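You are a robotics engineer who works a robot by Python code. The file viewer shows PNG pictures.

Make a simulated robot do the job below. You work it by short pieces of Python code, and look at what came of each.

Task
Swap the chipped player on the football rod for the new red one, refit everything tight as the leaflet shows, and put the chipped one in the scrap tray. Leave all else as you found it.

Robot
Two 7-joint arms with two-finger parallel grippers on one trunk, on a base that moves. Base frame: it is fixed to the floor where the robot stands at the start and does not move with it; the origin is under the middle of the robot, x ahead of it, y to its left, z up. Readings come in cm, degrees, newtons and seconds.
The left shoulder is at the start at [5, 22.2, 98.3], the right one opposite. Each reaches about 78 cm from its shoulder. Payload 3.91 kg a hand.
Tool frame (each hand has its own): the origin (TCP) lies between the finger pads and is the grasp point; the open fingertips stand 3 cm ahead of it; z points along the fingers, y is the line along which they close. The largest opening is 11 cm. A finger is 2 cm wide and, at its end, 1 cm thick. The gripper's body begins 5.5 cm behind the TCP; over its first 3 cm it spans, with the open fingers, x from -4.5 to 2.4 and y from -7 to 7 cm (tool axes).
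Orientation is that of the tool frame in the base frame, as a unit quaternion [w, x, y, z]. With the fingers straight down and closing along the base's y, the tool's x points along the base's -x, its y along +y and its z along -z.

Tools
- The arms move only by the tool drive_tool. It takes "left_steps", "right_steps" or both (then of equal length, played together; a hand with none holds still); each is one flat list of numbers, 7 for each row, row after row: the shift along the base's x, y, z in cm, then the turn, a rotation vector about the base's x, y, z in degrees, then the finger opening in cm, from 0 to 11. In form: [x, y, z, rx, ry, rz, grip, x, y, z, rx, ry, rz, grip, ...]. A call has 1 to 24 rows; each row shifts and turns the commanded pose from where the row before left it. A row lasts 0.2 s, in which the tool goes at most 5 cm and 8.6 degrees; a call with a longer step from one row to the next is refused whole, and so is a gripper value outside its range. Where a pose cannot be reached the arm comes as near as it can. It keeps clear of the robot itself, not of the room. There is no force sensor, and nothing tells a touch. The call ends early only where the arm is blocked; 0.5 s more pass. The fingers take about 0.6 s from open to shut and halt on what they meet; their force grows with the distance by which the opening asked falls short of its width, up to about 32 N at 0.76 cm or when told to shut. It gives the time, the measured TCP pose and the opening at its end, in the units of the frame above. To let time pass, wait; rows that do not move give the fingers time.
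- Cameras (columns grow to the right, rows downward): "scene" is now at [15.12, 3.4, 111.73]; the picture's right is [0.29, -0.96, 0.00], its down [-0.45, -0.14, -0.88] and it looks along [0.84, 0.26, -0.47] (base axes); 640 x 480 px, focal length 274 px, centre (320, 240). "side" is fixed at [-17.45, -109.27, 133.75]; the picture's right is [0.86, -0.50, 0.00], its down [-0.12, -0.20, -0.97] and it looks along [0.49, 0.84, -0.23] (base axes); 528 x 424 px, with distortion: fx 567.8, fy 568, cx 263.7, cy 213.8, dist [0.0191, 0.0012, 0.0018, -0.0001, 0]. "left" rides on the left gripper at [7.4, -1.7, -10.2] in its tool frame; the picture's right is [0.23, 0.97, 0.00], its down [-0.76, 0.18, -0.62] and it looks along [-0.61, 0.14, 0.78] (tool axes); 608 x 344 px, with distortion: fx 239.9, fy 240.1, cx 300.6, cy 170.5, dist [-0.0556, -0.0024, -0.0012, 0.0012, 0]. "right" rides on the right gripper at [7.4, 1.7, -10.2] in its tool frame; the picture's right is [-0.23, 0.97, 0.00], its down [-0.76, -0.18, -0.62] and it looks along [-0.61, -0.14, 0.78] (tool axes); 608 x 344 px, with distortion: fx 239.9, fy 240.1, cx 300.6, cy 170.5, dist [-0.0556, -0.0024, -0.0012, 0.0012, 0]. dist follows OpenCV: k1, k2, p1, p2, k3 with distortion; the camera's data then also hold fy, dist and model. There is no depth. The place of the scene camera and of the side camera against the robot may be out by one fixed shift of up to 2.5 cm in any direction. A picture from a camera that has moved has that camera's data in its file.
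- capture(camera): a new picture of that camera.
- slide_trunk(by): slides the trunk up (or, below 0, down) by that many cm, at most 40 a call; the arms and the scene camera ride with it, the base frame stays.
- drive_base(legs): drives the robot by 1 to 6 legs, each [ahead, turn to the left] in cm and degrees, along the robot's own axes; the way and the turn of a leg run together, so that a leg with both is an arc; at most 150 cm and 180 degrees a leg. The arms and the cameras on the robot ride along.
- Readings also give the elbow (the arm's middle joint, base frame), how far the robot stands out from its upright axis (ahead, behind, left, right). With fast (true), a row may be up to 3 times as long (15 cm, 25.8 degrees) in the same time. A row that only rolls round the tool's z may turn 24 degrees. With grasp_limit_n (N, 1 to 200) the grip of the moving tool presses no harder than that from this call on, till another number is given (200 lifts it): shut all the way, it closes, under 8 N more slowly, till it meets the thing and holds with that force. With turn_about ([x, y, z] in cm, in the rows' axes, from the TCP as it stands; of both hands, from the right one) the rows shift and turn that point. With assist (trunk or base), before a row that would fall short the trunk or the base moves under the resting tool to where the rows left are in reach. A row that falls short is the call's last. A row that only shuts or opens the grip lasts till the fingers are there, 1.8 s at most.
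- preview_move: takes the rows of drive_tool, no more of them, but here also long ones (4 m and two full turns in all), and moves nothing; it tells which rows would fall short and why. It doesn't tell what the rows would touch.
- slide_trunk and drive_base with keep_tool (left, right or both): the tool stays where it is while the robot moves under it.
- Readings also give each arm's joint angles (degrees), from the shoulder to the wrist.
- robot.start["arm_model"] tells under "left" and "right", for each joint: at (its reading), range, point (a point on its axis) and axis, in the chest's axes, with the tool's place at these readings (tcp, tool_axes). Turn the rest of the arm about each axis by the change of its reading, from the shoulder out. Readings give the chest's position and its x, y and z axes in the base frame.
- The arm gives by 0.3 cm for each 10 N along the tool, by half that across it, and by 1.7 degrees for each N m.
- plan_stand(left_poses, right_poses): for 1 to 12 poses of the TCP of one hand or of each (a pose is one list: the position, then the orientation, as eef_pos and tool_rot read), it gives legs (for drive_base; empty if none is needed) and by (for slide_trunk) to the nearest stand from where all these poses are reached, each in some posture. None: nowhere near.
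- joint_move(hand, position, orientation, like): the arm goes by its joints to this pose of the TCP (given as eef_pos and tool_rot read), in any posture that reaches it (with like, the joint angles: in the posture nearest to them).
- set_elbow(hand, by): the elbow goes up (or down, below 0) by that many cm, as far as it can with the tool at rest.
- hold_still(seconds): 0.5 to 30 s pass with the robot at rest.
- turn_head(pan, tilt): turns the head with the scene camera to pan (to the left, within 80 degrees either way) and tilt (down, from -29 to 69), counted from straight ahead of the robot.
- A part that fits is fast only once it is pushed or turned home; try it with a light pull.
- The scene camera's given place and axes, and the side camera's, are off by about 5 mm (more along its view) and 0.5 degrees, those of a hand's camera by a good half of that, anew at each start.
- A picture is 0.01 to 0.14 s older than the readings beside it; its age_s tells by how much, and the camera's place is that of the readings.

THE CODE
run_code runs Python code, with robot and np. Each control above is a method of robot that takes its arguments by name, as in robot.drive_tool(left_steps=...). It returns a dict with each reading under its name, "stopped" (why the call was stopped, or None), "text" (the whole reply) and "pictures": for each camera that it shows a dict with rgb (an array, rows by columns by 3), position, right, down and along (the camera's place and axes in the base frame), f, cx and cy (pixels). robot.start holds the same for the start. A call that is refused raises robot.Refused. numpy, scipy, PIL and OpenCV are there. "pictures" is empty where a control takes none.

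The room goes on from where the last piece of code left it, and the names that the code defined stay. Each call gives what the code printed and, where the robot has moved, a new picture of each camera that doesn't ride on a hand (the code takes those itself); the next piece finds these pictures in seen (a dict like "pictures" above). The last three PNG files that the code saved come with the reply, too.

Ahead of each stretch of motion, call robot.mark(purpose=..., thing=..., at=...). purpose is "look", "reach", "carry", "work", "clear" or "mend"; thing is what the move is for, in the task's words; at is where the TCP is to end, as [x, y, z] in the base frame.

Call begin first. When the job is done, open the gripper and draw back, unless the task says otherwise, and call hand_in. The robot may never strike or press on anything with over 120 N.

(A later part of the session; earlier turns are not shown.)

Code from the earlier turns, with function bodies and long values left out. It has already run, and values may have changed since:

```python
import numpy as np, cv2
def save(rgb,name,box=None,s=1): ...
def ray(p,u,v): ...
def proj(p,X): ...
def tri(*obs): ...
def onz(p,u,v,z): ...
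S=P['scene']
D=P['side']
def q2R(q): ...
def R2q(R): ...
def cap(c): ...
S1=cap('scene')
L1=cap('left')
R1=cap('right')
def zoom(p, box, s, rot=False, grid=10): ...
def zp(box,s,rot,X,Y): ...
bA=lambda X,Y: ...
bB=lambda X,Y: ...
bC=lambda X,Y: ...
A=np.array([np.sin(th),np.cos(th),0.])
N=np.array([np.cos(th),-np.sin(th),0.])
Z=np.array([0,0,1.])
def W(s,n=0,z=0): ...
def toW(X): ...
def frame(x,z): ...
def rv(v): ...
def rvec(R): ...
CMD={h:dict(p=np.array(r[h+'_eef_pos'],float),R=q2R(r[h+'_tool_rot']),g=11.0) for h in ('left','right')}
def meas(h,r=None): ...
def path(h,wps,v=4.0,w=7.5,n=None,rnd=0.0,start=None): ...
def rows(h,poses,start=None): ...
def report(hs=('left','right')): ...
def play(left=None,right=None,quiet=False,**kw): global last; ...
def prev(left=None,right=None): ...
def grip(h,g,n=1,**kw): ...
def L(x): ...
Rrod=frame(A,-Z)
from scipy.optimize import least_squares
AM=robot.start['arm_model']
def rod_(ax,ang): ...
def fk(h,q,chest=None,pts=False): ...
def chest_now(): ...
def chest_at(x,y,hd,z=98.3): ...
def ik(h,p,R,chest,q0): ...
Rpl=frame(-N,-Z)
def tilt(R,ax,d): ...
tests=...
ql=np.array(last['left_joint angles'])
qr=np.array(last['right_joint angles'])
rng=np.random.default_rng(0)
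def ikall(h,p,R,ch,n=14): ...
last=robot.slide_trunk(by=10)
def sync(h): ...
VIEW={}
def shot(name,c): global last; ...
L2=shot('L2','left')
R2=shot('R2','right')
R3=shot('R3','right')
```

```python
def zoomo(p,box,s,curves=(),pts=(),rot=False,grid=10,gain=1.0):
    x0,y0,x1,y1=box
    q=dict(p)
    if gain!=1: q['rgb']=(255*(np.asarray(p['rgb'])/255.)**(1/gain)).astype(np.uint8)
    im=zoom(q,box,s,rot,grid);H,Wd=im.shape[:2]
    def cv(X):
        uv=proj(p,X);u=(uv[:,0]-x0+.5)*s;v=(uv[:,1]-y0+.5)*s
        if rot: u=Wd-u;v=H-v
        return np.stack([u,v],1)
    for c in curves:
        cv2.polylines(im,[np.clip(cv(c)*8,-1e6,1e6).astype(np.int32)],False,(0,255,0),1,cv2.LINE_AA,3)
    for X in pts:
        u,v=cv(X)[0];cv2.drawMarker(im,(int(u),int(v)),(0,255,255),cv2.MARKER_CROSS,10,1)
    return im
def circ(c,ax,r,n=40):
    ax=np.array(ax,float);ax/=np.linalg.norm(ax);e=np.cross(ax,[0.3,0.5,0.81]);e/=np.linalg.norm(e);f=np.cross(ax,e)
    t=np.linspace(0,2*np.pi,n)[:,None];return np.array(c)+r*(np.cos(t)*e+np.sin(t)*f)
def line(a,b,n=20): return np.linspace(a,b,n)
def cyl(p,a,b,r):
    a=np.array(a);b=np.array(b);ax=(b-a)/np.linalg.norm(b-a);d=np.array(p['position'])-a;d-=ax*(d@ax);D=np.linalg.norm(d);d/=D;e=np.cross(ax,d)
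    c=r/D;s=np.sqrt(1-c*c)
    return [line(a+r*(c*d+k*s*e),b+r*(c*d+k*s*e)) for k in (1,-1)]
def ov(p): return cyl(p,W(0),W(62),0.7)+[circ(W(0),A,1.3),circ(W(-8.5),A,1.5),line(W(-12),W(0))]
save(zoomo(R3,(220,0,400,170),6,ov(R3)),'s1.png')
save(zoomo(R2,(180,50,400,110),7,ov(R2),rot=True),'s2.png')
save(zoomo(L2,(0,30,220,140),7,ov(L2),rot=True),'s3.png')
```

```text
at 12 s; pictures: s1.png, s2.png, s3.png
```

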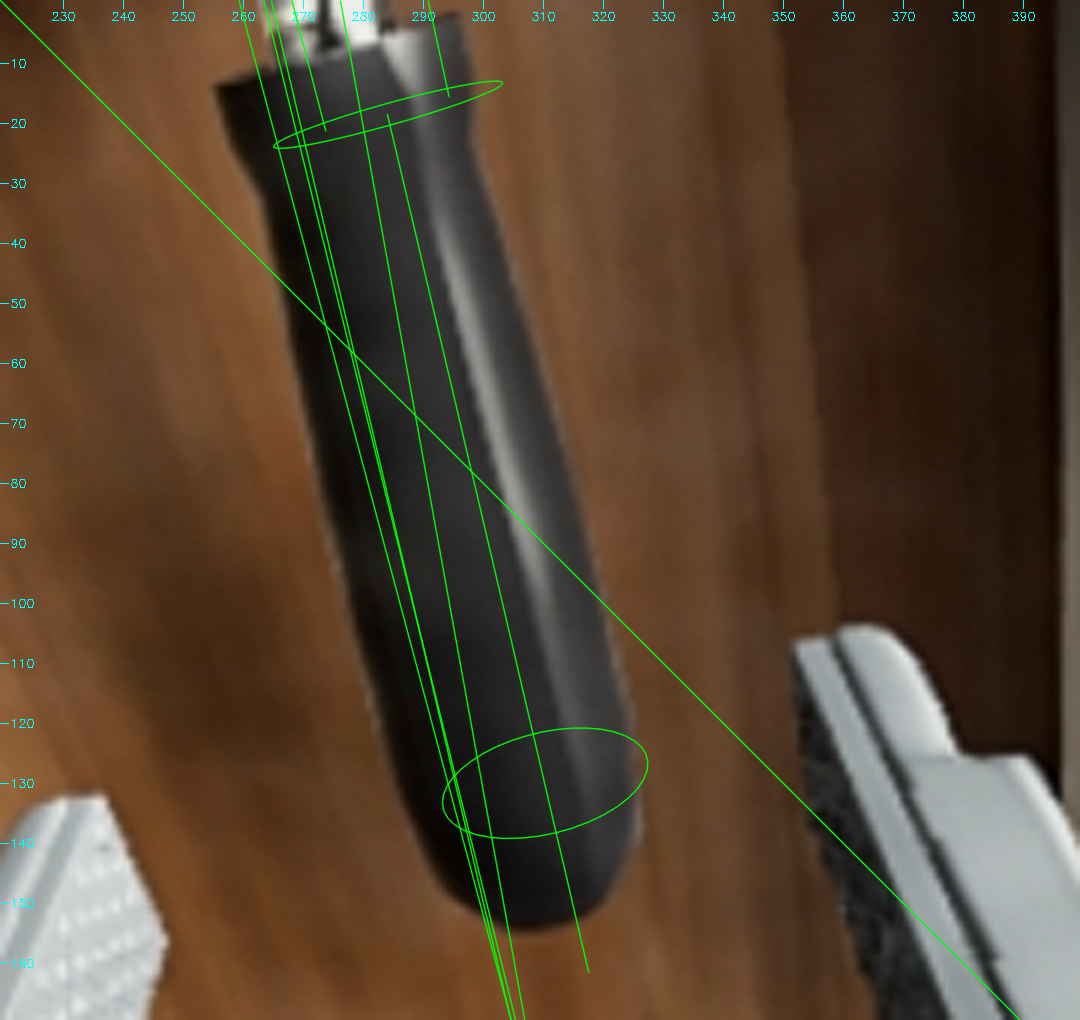

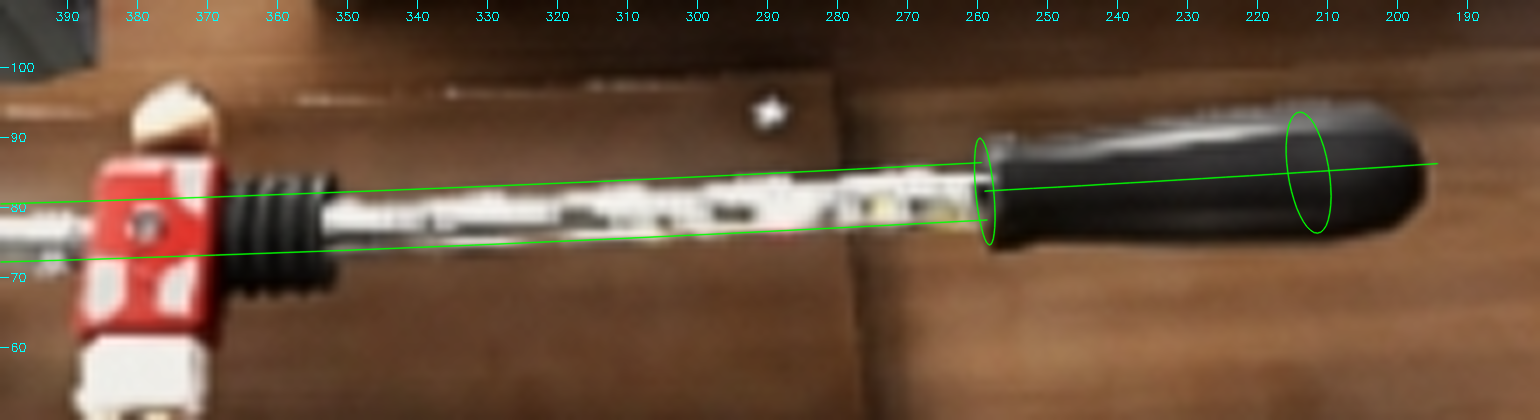

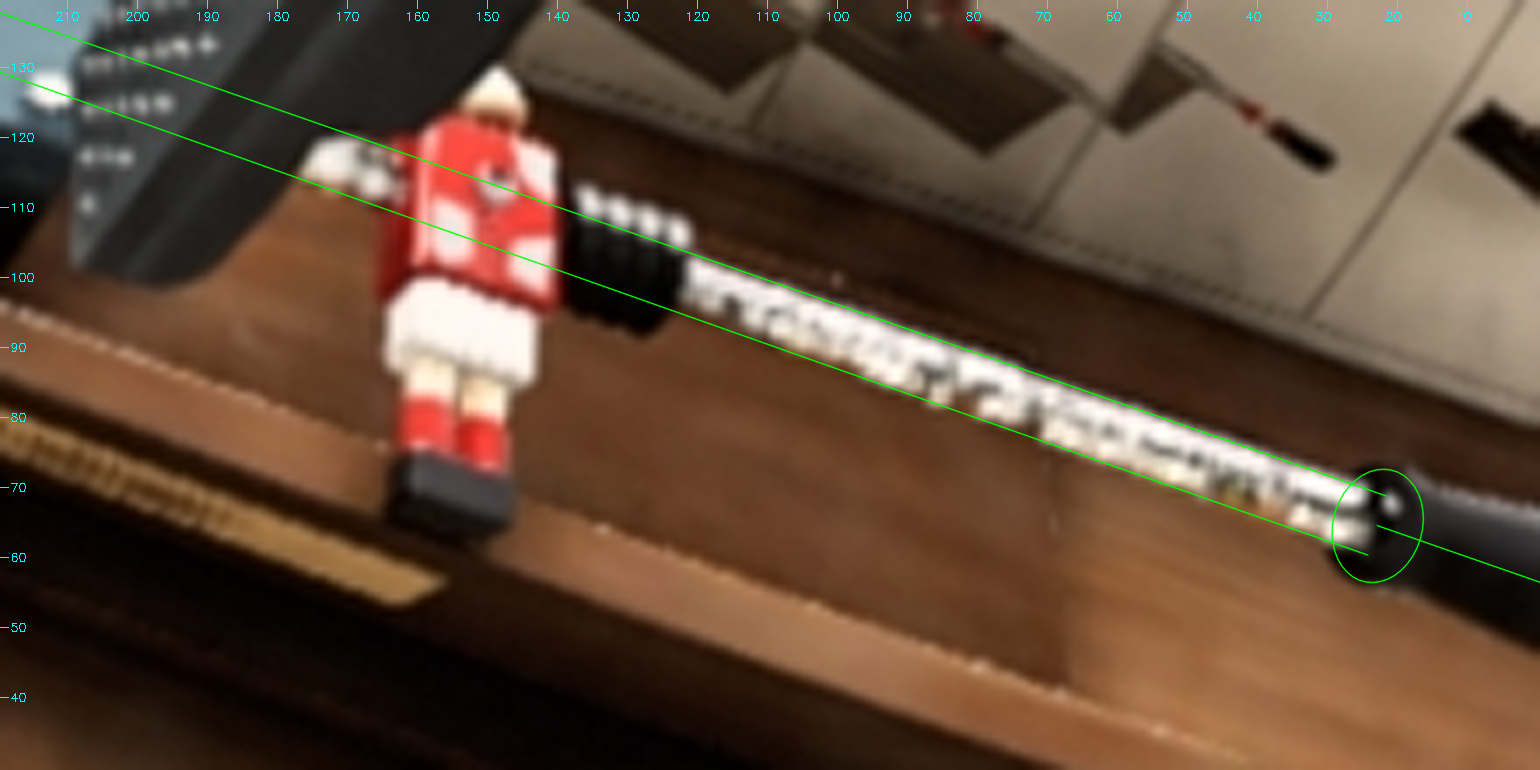

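```python
def toolcam(p):
    q=dict(p);R=p['tR'];q['position']=R.T@(np.array(p['position'])-p['tp'])
    for k in ('right','down','along'): q[k]=R.T@np.array(p[k])
    return q
for n_ in ('R2','R3','L2'):
    q=toolcam(VIEW[n_]);print(n_,q['position'].round(3),q['right'].round(4),q['down'].round(4),q['along'].round(4))
def fing(g): return [np.array([[1,k*g/2,-3],[1,k*g/2,3],[-1,k*g/2,3],[-1,k*g/2,-3]]) for k in (1,-1)]
q=toolcam(R3);a=zoomo(q,(185,110,275,230),7,fing(7.05),gain=1.2);b=zoomo(q,(335,90,425,210),7,fing(7.05),gain=1.6);save(np.hstack([a,b]),'s1.png')
q=toolcam(R2);a=zoomo(q,(140,120,230,240),7,fing(10.99),gain=1.2);b=zoomo(q,(370,85,460,205),7,fing(10.99),gain=1.8);save(np.hstack([a,b]),'s2.png')
q=toolcam(L2);a=zoomo(q,(140,85,230,205),7,fing(10.99),gain=1.8);b=zoomo(q,(370,120,460,240),7,fing(10.99),gain=1.6);save(np.hstack([a,b]),'s3.png')
```

```text
R2 [  7.526   1.669 -10.26 ] [-2.268e-01  9.739e-01  1.000e-04] [-0.763  -0.1776 -0.6216] [-0.6054 -0.141   0.7833]
R3 [  7.628   1.721 -10.221] [-2.284e-01  9.735e-01 -2.000e-04] [-0.7608 -0.1786 -0.6239] [-0.6074 -0.1424  0.7815]
L2 [  7.455  -1.601 -10.3  ] [2.281e-01 9.737e-01 2.000e-04] [-0.7609  0.1783 -0.6239] [-0.6076  0.1421  0.7815]
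at 12 s; pictures: s1.png, s2.png, s3.png
```

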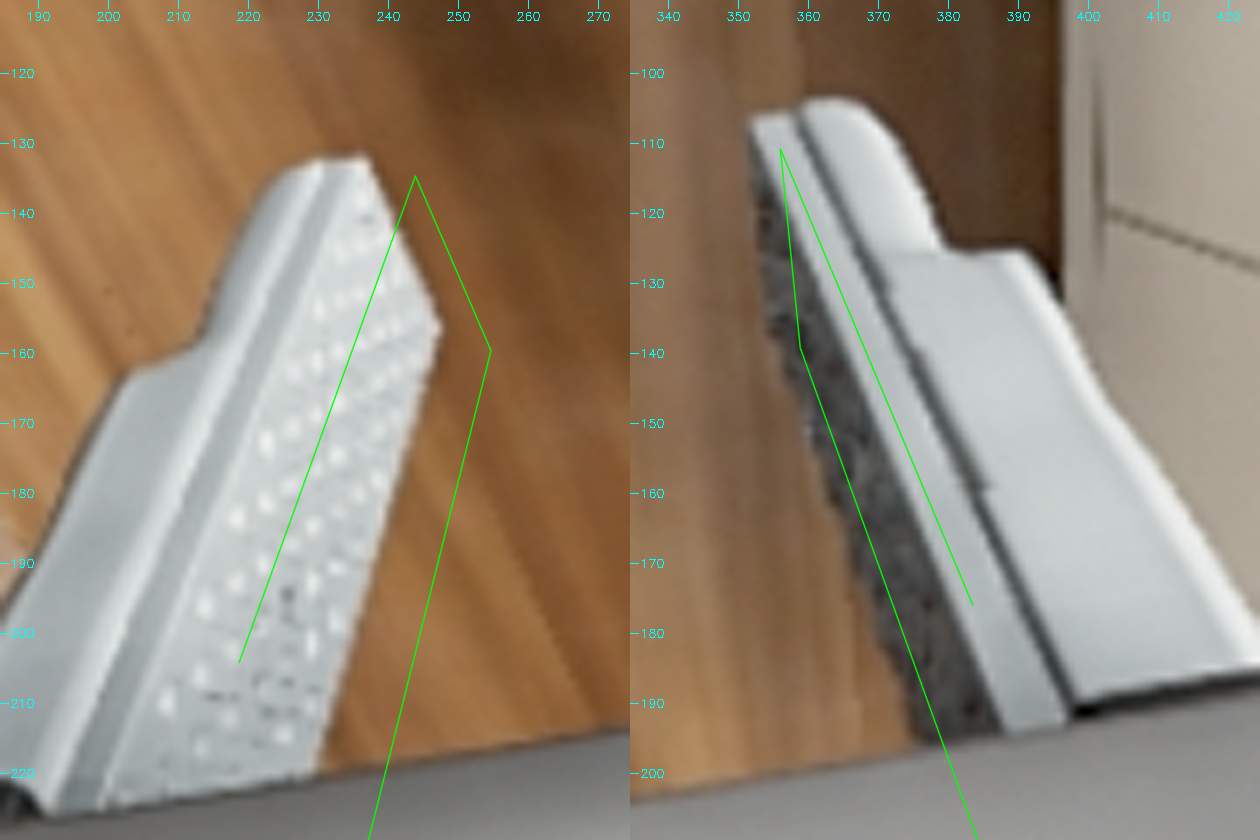

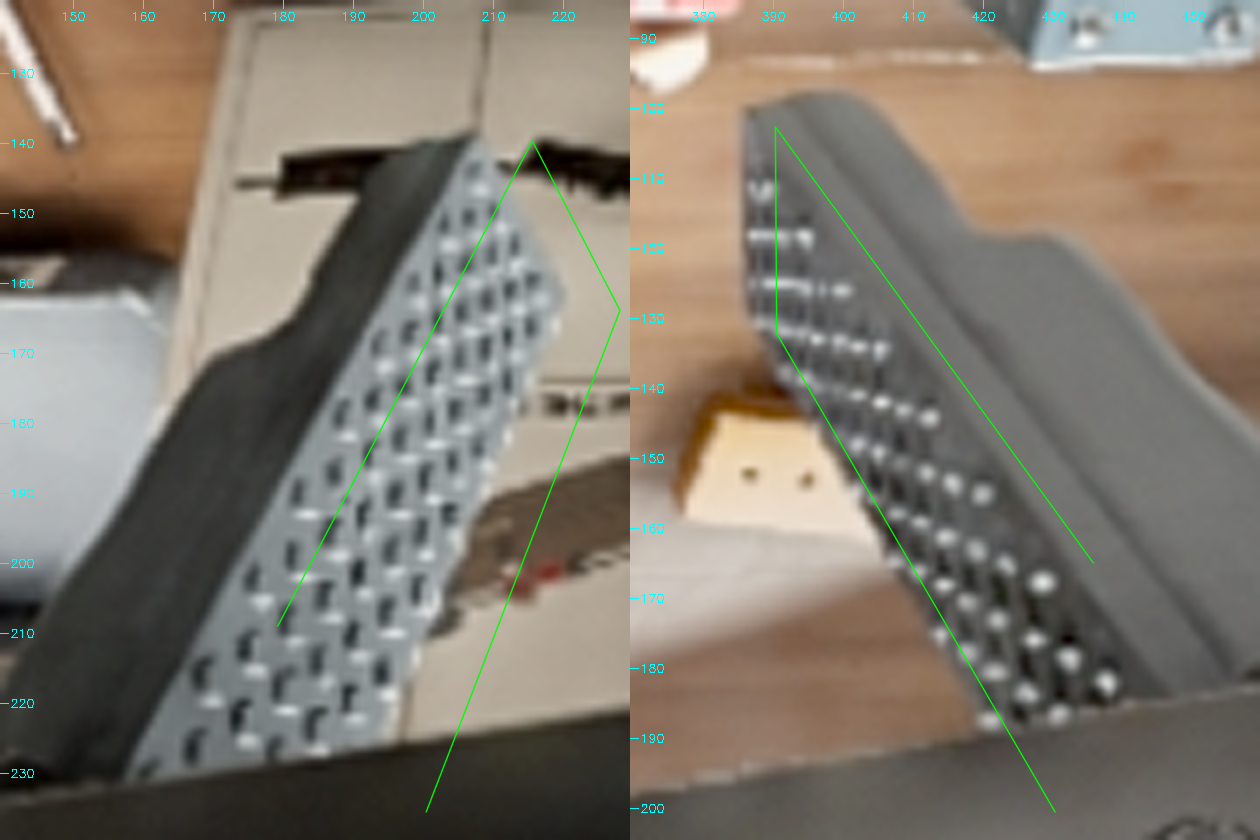

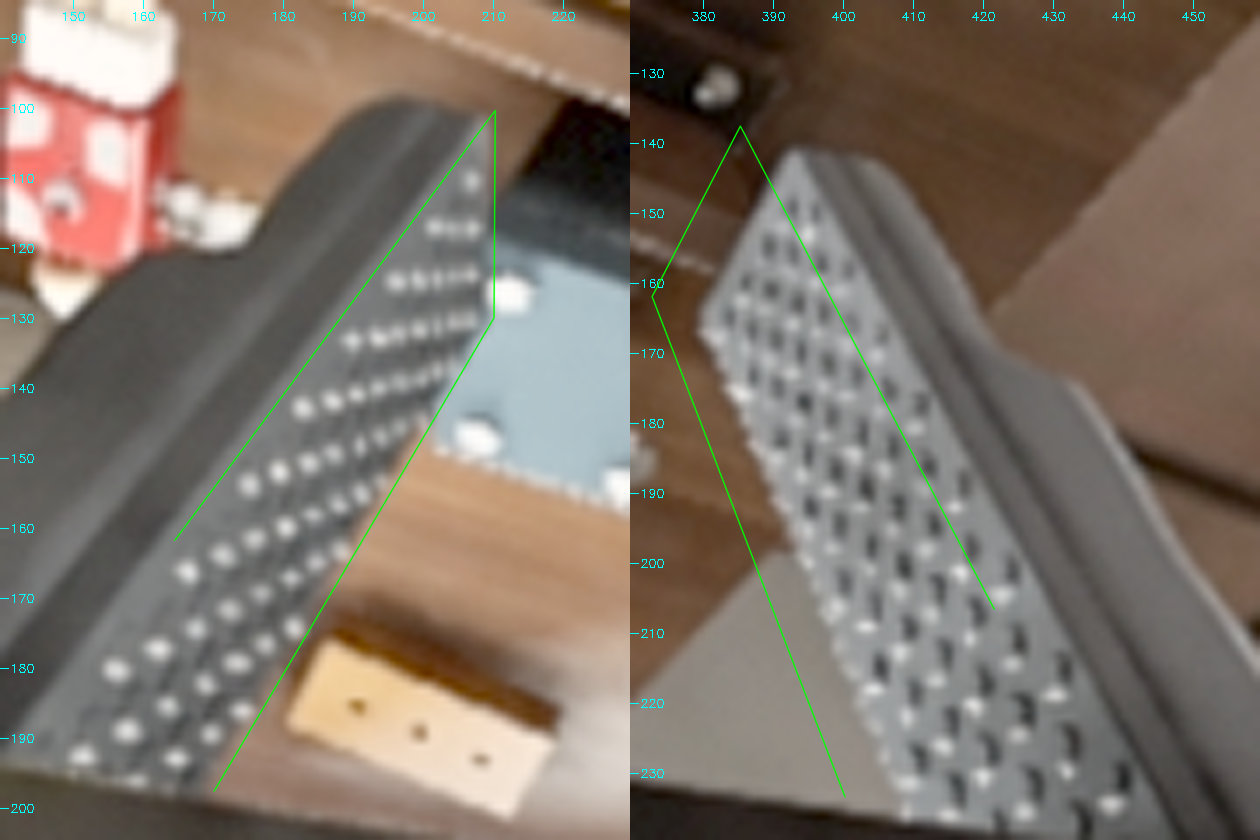

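```python
save(zoom(R2,(330,20,608,160),5.5,True),'s1.png')
save(zoom(R2,(30,10,330,200),5,True),'s2.png')
save(zoom(L2,(170,110,400,215),6.5,True),'s3.png')
```

```text
at 12 s; pictures: s1.png, s2.png, s3.png
```

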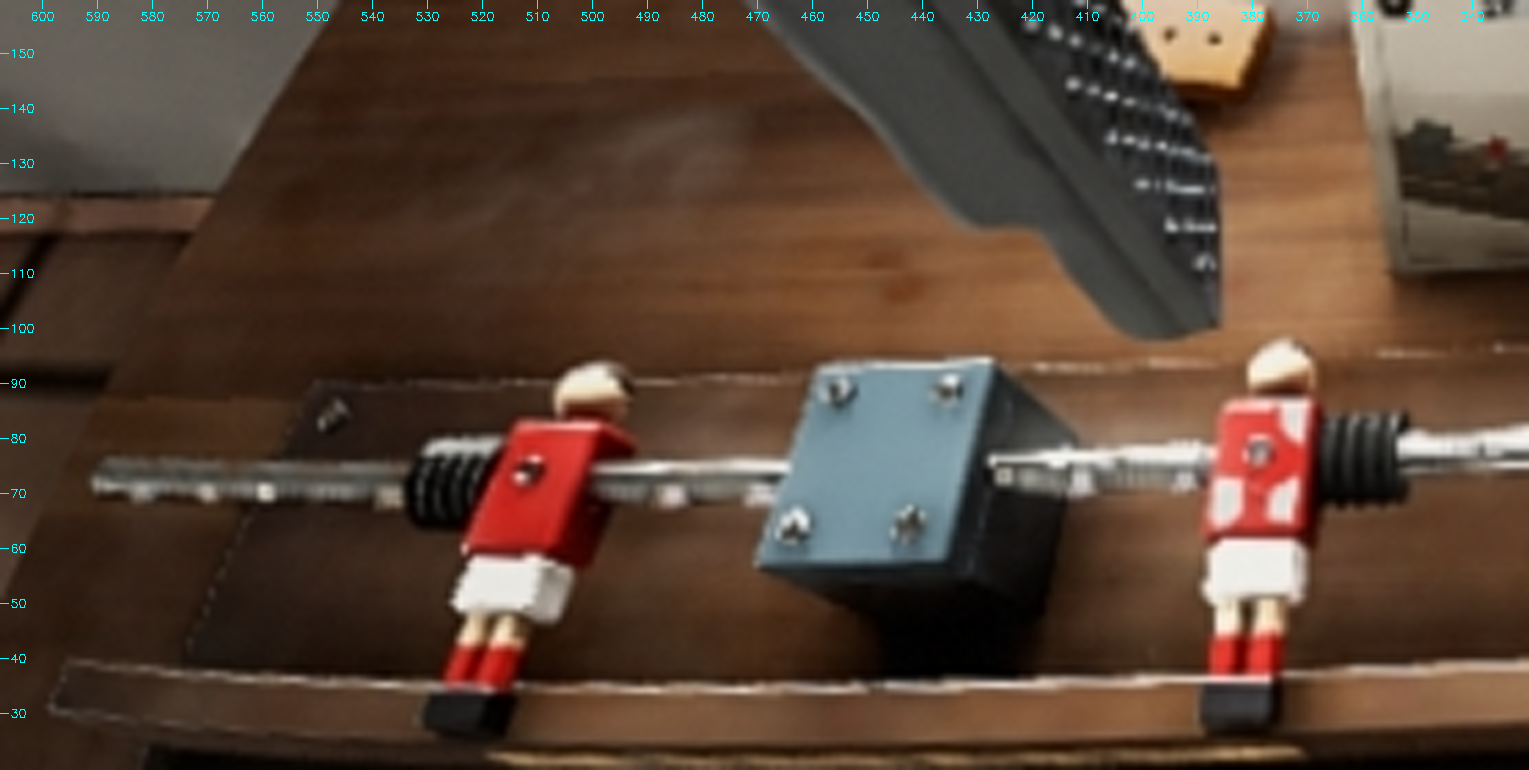

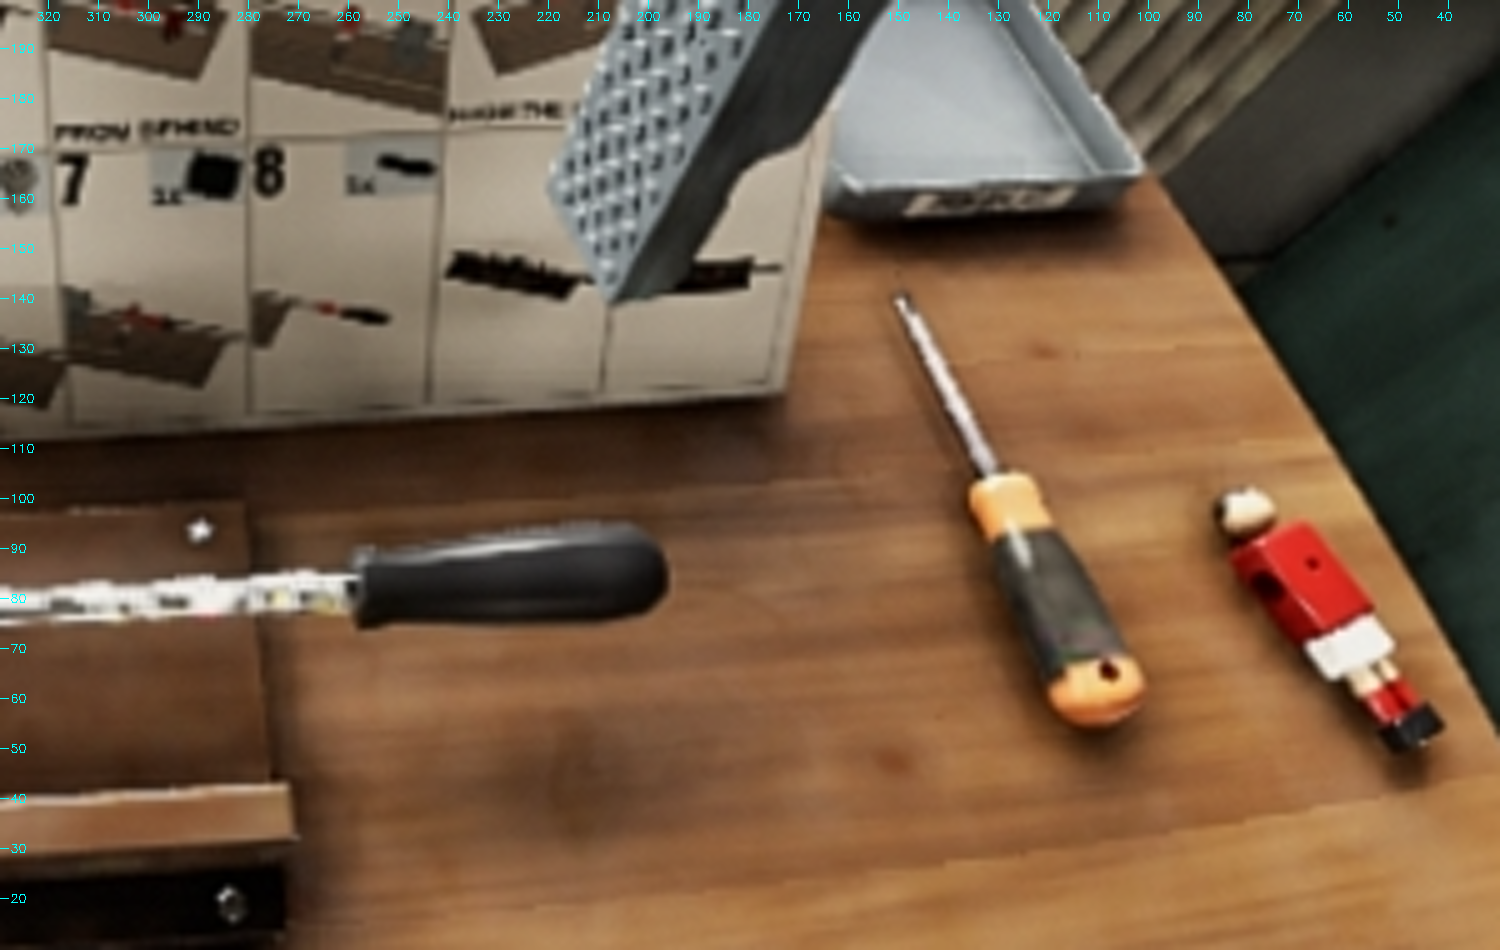

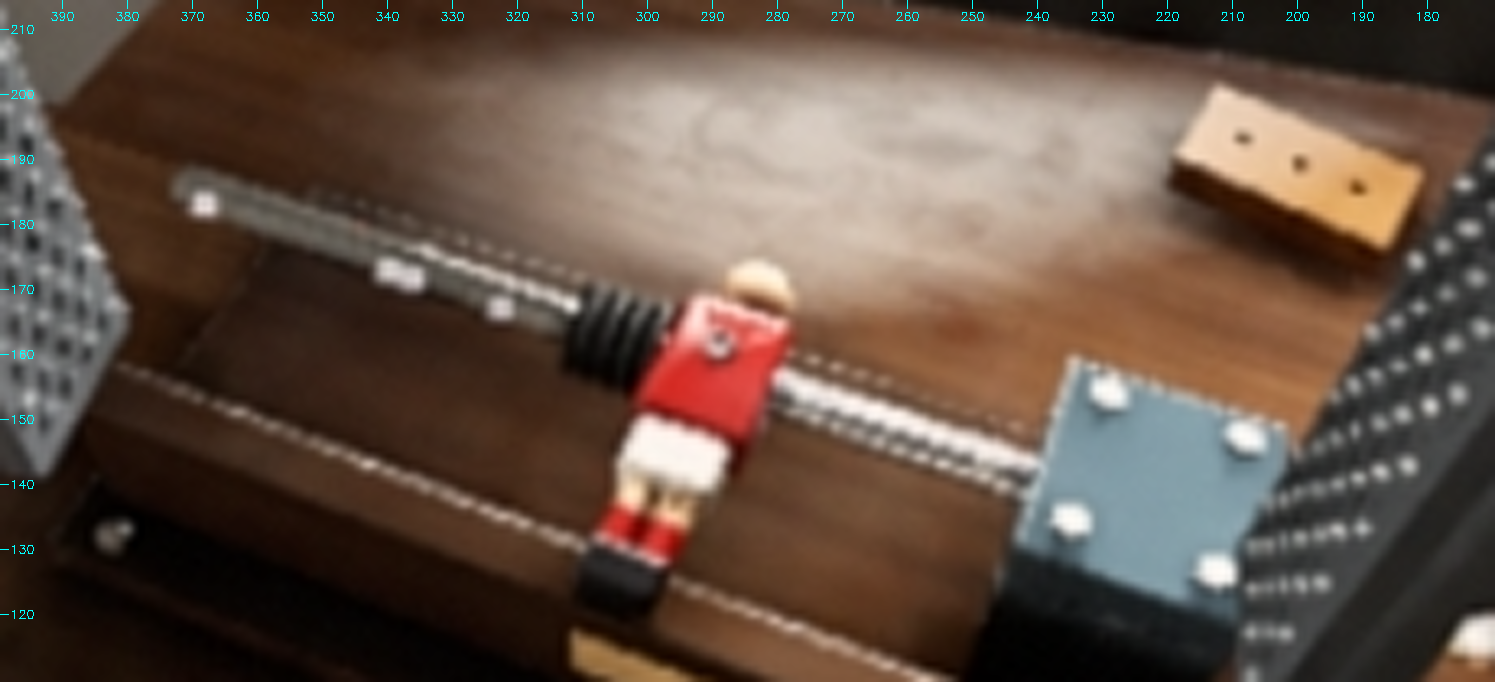

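```python
save(zoom(R3,(380,0,608,200),5),'s1.png')
save(zoom(R1,(205,110,410,235),7,True),'s2.png')
save(zoom(L2,(0,0,170,200),6,True),'s3.png')
```

```text
at 12 s; pictures: s1.png, s2.png, s3.png
```

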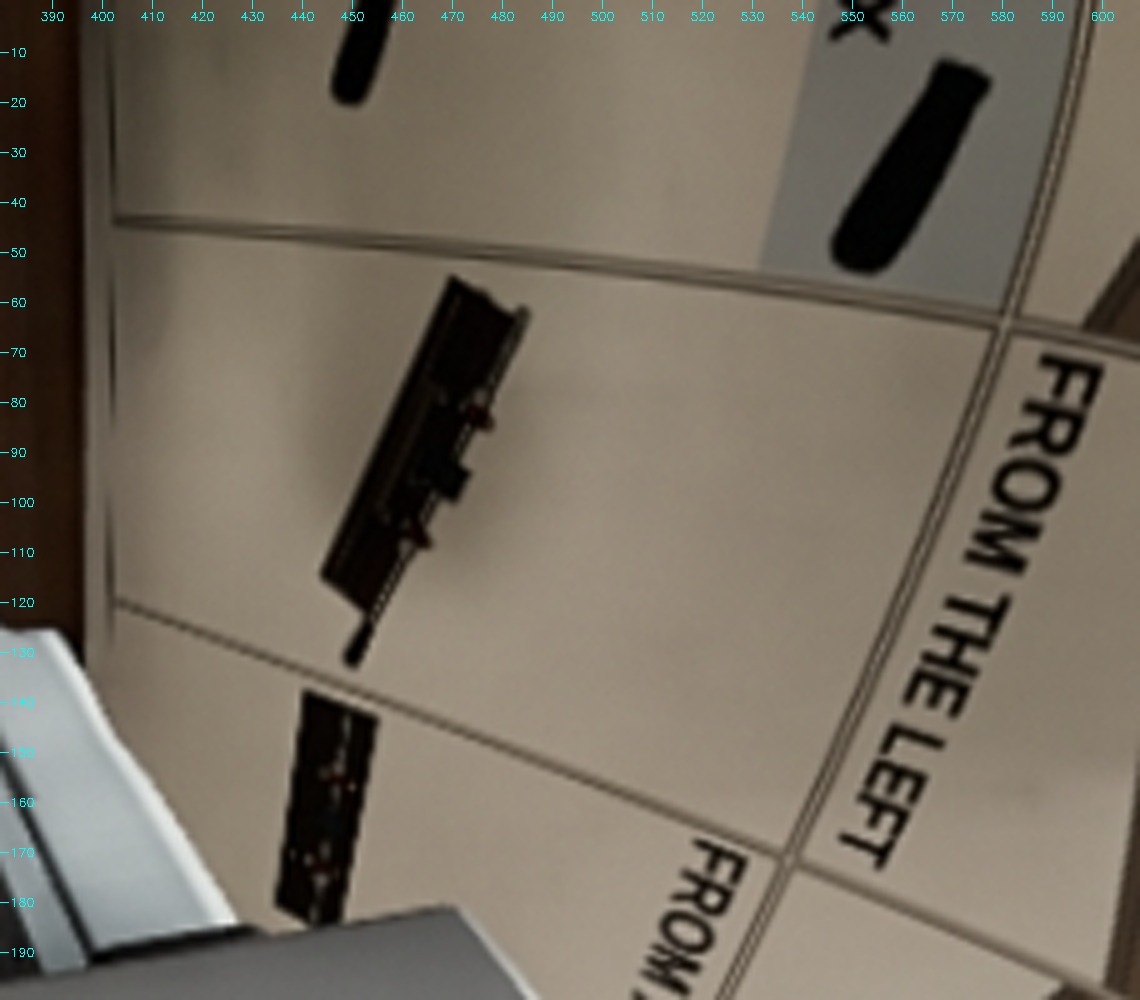

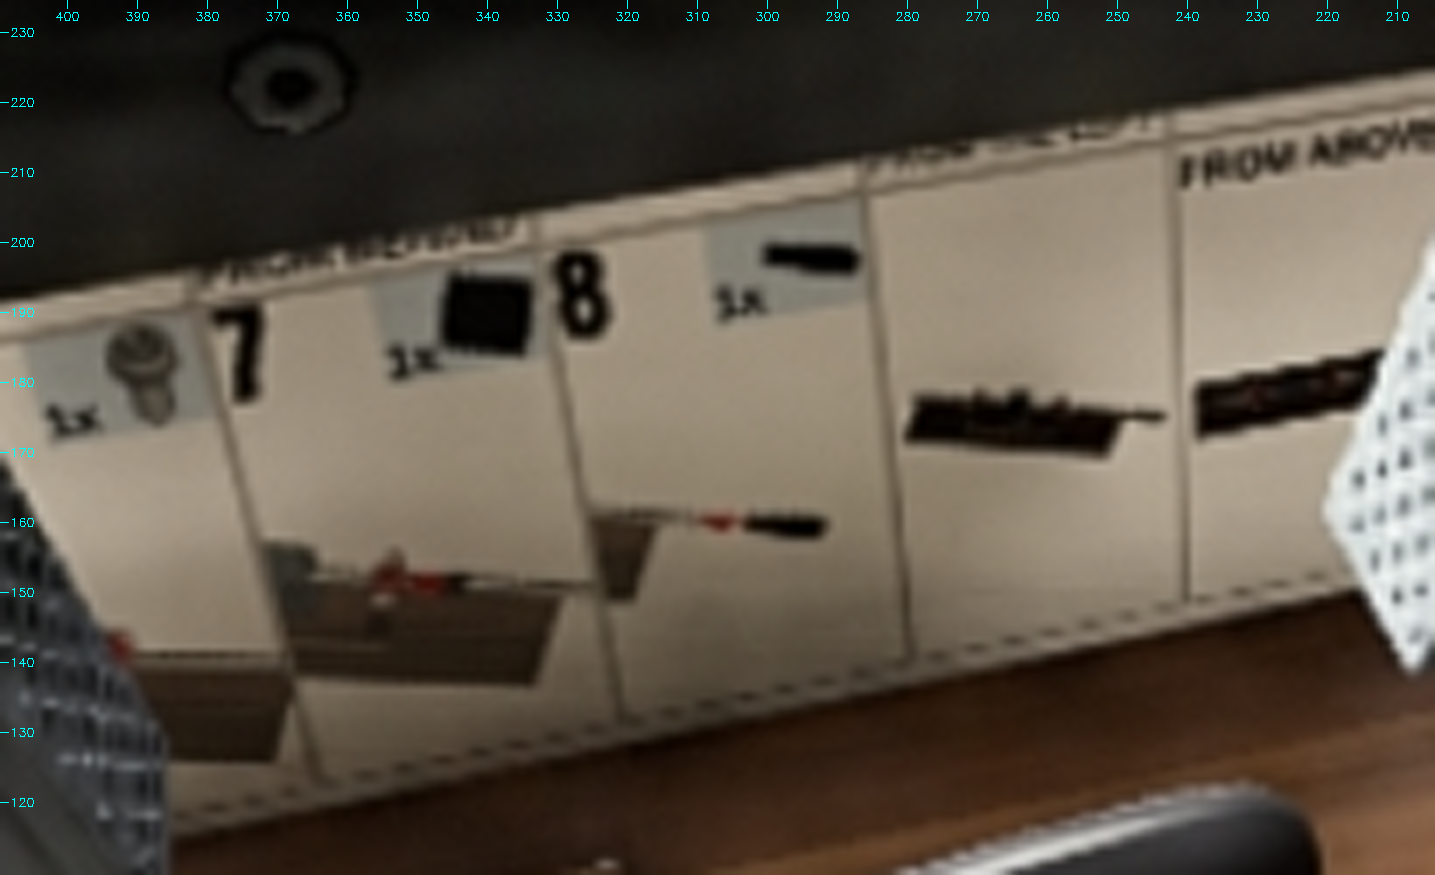

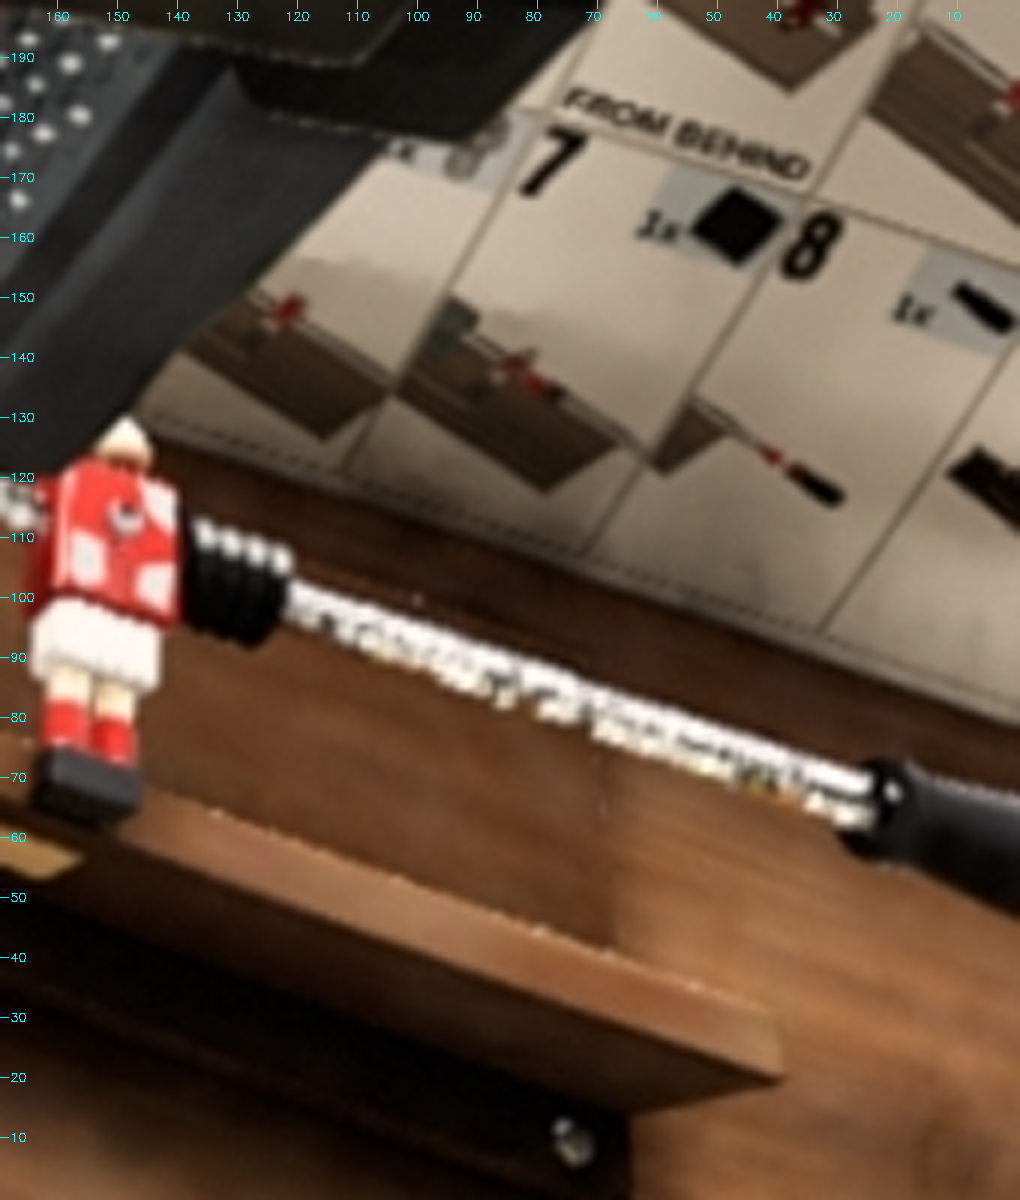

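```python
for n_,p,c in (('R1',R1,'right'),('L1',L1,'left'),('S1',S1,'scene'),('S0',S,'scene'),('D0',D,'side')): p['cam']=c;VIEW[n_]=p
OBS=[]  # (view, point, u, v, sigma)
def add(view,box,s,rot,sig=0.5,**pts):
    for k,(X,Y) in pts.items():
        u,v=zp(box,s,rot,X,Y);OBS[:]=[o for o in OBS if (o[0],o[1])!=(view,k)];OBS.append((view,k,u,v,sig))
add('R1',(400,0,608,120),7,True,bBL=(374,378),bBR=(551,352),bFL=(305,607),bFR=(488,578),cFL=(253,677),cFR=(556,637),cBR=(633,290),cBL=(352,340),screw=(1087,367))
add('R1',(205,0,425,135),7,True,railB=(820,624),railF=(838,720),jsF=(760,857),jsB=(659,224),mouth=(907,262))
add('R1',(205,110,410,235),7,True,gB1=(322,781),gB2=(622,719),gB3=(911,659),gB4=(1187,601),gM1=(194,304),gM2=(541,246),gM3=(863,193),gM4=(1170,143))
add('R1',(30,80,190,190),9,True,hang=(629,759),nhole=(971,489))
add('L1',(0,10,310,190),5,True,bBL=(185,73),bBR=(323,100),bFL=(157,207),bFR=(309,238),cFL=(101,246),cFR=(353,288),cBR=(368,84),cBL=(148,48),railB=(1461,675),railF=(1478,746),jsF=(1269,841),gB2=(1150,230),gB3=(1373,272))
add('R2',(330,20,608,160),5.5,True,bBL=(837,391),bBR=(947,388),bFL=(792,525),bFR=(908,523),cFL=(756,567),cFR=(946,562),cBR=(993,360),cBL=(818,365),screw=(1258,451),screwL=(528,471),h2=(1169,34),h3=(1215,39))
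add('R2',(30,10,330,200),5,True,railB=(290,784),railF=(297,839),jsF=(231,904),jsB=(200,529),mouth=(358,588),gB1=(70,425),gB2=(249,415),gB3=(428,403),gB4=(602,392),gM1=(51,150),gM2=(248,141),gM3=(446,131),hang=(1109,670),nhole=(1312,562))
add('L2',(170,110,400,215),6.5,True,bBL=(1109,392),bBR=(1246,437),bFL=(1071,520),bFR=(1216,570),cFL=(1017,541),cBL=(1072,357),screwL=(719,343),h1=(1243,137),h2=(1300,163),h3=(1357,187))
add('L2',(0,0,170,200),6,True,screw=(124,515),railB=(776,1013),railF=(783,1080),jsF=(573,1142),gB1=(341,472),gB2=(579,553),gB3=(819,634),gM1=(548,112),gM2=(811,198))
add('R3',(380,0,608,200),5,False,gB3=(112,220),gB4=(111,600),gM3=(1006,323),gM4=(790,860))
add('R3',(220,0,400,170),6,False,mouth=(338,48))
add('S1',(290,135,610,375),5,False,0.7,gB1=(265,893),gB2=(505,943),gB3=(770,995),gB4=(1061,1052),gM1=(316,513),gM2=(560,545),gM3=(826,581),gM4=(1120,618))
add('S1',(30,240,330,380),5,False,0.7,bBL=(750,176),bBR=(846,196),bFL=(645,255),bFR=(744,279),cFL=(589,287),cFR=(757,323),screw=(1111,326),screwL=(447,176))
add('S1',(235,240,300,285),16,False,0.7,h1=(404,263),h2=(529,302),h3=(656,344))
FO=[('right',(1,-7.05/2,3),236.8,131.8),('right',(-1,-7.05/2,3),247.5,156.2),('right',(1,7.05/2,3),351.5,106.4),('right',(-1,7.05/2,3),354.1,134.5),
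('right',(1,-5.495,3),207.2,138.2),('right',(-1,-5.495,3),220.4,161.8),('right',(1,5.495,3),385.8,99.9),('right',(-1,5.495,3),386.1,129.5),
('left',(1,-5.49,3),209.1,100.5),('left',(-1,-5.49,3),209.1,131.4),('left',(1,5.49,3),392.8,140.5),('left',(-1,5.49,3),379.1,164.1)]
def nomR(sg):
    r_=np.array([-0.2274*sg,0.9738,0]);a_=np.array([-0.6064,-0.1416*sg,0.7824]);r_/=np.linalg.norm(r_);a_-=r_*(a_@r_);a_/=np.linalg.norm(a_);return np.stack([r_,np.cross(a_,r_),a_],1)
NOM={'right':(np.array([7.43,1.73,-10.24]),nomR(1)),'left':(np.array([7.43,-1.73,-10.24]),nomR(-1))}
def camRT(p): return np.array(p['position'],float),np.stack([p['right'],p['down'],p['along']],1).astype(float)
def pj(p,c):
    x=c[...,0]/c[...,2];y=c[...,1]/c[...,2];k1,k2,p1,p2,k3=p.get('dist',np.zeros(5));r2=x*x+y*y;f=1+k1*r2+k2*r2*r2
    return np.stack([p['f']*(x*f+2*p1*x*y+p2*(r2+2*x*x))+p['cx'],p.get('fy',p['f'])*(y*f+p1*(r2+2*y*y)+2*p2*x*y)+p['cy']],-1)
CAL={c:np.zeros(6) for c in ('left','right','scene','side')};PT={};VN={}
def corr(p,cal=None,vn=None):
    t,R=camRT(p);d=CAL[p['cam']] if cal is None else cal
    t=t+R@d[:3];R=R@rv(d[3:])
    if vn is not None: t=t+vn[:3];R=rv(vn[3:])@R
    return t,R
def C(name):
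    p=dict(VIEW[name]);t,R=corr(p,vn=VN.get(name));p['position']=t;p['right'],p['down'],p['along']=R.T;return p
def BA(sp=0.05,sr=0.05,verbose=True):
    global PT
    from collections import Counter
    cnt=Counter(o[1] for o in OBS);ob=[o for o in OBS if cnt[o[1]]>1]
    pn=sorted({o[1] for o in ob});vs=sorted({o[0] for o in ob});cs=['left','right','scene']
    X0=[tri(*[(VIEW[o[0]],o[2],o[3]) for o in ob if o[1]==k])[0] for k in pn]
    x0=np.concatenate([np.zeros(18+6*len(vs)+3),np.ravel(X0)])
    byv={v:[o for o in ob if o[0]==v] for v in vs}
    def un(x): return dict(zip(cs,x[:18].reshape(3,6))),dict(zip(vs,x[18:18+6*len(vs)].reshape(-1,6))),x[18+6*len(vs):21+6*len(vs)],dict(zip(pn,x[21+6*len(vs):].reshape(-1,3)))
    def f(x):
        cal,vn,fg,pt=un(x);res=[]
        for v in vs:
            p=VIEW[v];t,R=corr(p,cal[p['cam']],vn[v]);o=byv[v]
            res.append(((pj(p,(np.array([pt[k[1]] for k in o])-t)@R)-np.array([k[2:4] for k in o]))/np.array([k[4] for k in o])[:,None]).ravel())
        for h,X,u,v in FO:
            t,R=NOM[h];t=t+R@cal[h][:3];R=R@rv(cal[h][3:]);X=np.array(X)+fg*np.array([np.sign(X[0]),np.sign(X[1]),1])
            res.append((pj(VIEW['R1'],(X-t)@R)-[u,v])/0.6)
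        for c in cs: res.append(cal[c]/(np.array([.3,.3,.5,.3,.3,.3]) if c!='scene' else np.array([1.5,1.5,1.5,.5,.5,.5])))
        for v in vs: res.append(vn[v]/np.array([sp]*3+[sr]*3))
        res.append(fg/np.array([.05,.05,.15]))
        return np.concatenate(res)
    s=least_squares(f,x0,loss='soft_l1',f_scale=2);cal,vn,fg,pt=un(s.x);CAL.update(cal);VN.update(vn);PT.update(pt)
    if verbose:
        r=f(s.x);i=0
        for v in vs:
            o=byv[v];e=r[i:i+2*len(o)].reshape(-1,2);i+=2*len(o);print(v,'rms',np.sqrt((e**2).mean()).round(2),vn[v].round(2),[(k[1],ee.round(1)) for k,ee in zip(o,e) if np.abs(ee).max()>2])
        print('fingers',r[i:i+2*len(FO)].round(1),fg.round(2))
        for c in cs: print(c,cal[c].round(2))
BA()
for k,v in PT.items(): print(k,v.round(2),toW(v))
```

```text
L1 rms 0.54 [ 0.04 -0.02  0.01  0.   -0.02 -0.  ] []
L2 rms 0.41 [-0.02  0.   -0.02 -0.01  0.01  0.01] []
R1 rms 0.39 [-0.07 -0.   -0.   -0.    0.04  0.  ] []
R2 rms 0.34 [ 0.03  0.02  0.01  0.02 -0.03 -0.01] []
R3 rms 0.27 [ 0.02 -0.   -0.01  0.   -0.01  0.01] []
S1 rms 0.36 [-0.  0.  0.  0.  0.  0.] []
fingers [-0.6 -0.3  0.   0.5 -0.2  0.7  0.5  1.1  0.8 -0.3  0.2  0.3 -0.5 -0.4
 -0.2 -1.   0.1  0.3 -0.1 -1.  -0.2 -0.5  0.5  1. ] [-0.03  0.04 -0.03]
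left [-0.07 -0.09  0.58  0.16 -0.03 -0.17]
right [0.17 0.08 0.13 0.08 0.52 0.16]
scene [-0.84 -2.13 -1.48 -0.09 -0.41  0.3 ]
bBL [77.65 45.96 89.44] [35.46  1.8   2.14]
bBR [77.2  42.37 89.42] [31.84  1.8   2.12]
bFL [73.49 46.45 89.45] [35.42 -2.39  2.15]
bFR [73.06 42.84 89.45] [31.8  -2.37  2.15]
cBL [78.8  46.98 89.07] [36.62  2.81  1.77]
cBR [78.12 41.14 89.12] [30.73  2.86  1.82]
cFL [72.59 47.66 89.01] [36.52 -3.43  1.71]
cFR [71.93 41.77 89.02] [30.59 -3.36  1.72]
gB1 [82.73 20.72 80.91] [11.05  9.97 -6.39]
gB2 [81.83 12.75 80.92] [ 3.03 10.08 -6.38]
gB3 [80.89  4.73 80.98] [-5.05 10.13 -6.32]
gB4 [79.92 -3.17 81.23] [-13.01  10.16  -6.07]
gM1 [89.21 20.04 92.43] [11.18 16.49  5.13]
gM2 [88.34 11.99 92.34] [ 3.08 16.62  5.04]
gM3 [87.41  3.99 92.36] [-4.98 16.7   5.06]
gM4 [86.42 -3.9  92.47] [-12.93  16.69   5.17]
h1 [96.59 41.13 81.79] [33.02 21.2  -5.51]
h2 [95.91 38.98 81.74] [30.8  20.79 -5.56]
h3 [95.31 36.91 81.71] [28.67 20.45 -5.59]
hang [ 64.11 -17.94  82.55] [-29.63  -3.71  -4.75]
jsB [77.2  15.94 80.3 ] [ 5.62  5.09 -7.  ]
jsF [63.14 17.59 81.54] [ 5.51 -9.07 -5.76]
mouth [71.52 11.53 87.56] [ 0.54 -0.    0.26]
nhole [ 65.97 -29.83  82.5 ] [-41.2   -0.38  -4.8 ]
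railB [65.89 15.25 86.39] [ 3.53 -6.06 -0.91]
railF [64.27 15.44 86.33] [ 3.51 -7.69 -0.97]
screw [74.01 32.49 88.62] [21.64 -0.14  1.32]
screwL [76.72 56.38 88.71] [45.68 -0.41  1.41]
at 12 s; pictures: none, as the robot has not moved
```

```python
th=np.radians(6.62)
A=np.array([np.sin(th),np.cos(th),0.]); N=np.array([np.cos(th),-np.sin(th),0.]);O=np.array([71.53,11.53,87.4])
Rrod=frame(A,-Z);Rpl=frame(-N,-Z)
for k in ('bBL','bBR','bFL','bFR','screw','screwL','mouth','railB','railF'): print(k,toW(PT[k]))
def ov(p,smax=60): return cyl(p,W(0),W(smax),0.7)+[circ(W(0),A,1.35),circ(W(-8.5),A,1.65),line(W(-11),W(0))]
p=C('R3');a=zoomo(p,(240,0,340,170),5,ov(p,2))
p=C('R1');b=zoomo(p,(210,45,440,130),6,ov(p),rot=True)
p=C('S1');c=zoomo(p,(250,295,530,395),5,ov(p))
p=C('L1');d=zoomo(p,(0,80,240,160),6,ov(p),rot=True)
def stack(ims,horiz=False):
    if horiz:
        H=max(i.shape[0] for i in ims);return np.hstack([np.pad(i,((0,H-i.shape[0]),(0,4),(0,0))) for i in ims])
    Wd=max(i.shape[1] for i in ims);return np.vstack([np.pad(i,((0,4),(0,Wd-i.shape[1]),(0,0))) for i in ims])
save(a,'s1.png');save(stack([b,c,d]),'s2.png')
```

```text
bBL [34.9   2.11  2.04]
bBR [31.29  2.07  2.02]
bFL [34.91 -2.08  2.05]
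bFR [31.28 -2.09  2.05]
screw [21.1   0.05  1.22]
screwL [ 4.515e+01 -1.000e-02  1.310e+00]
mouth [ 0.   -0.01  0.16]
railB [ 3.05 -6.04 -1.01]
railF [ 3.04 -7.67 -1.07]
at 12 s; pictures: s1.png, s2.png
```

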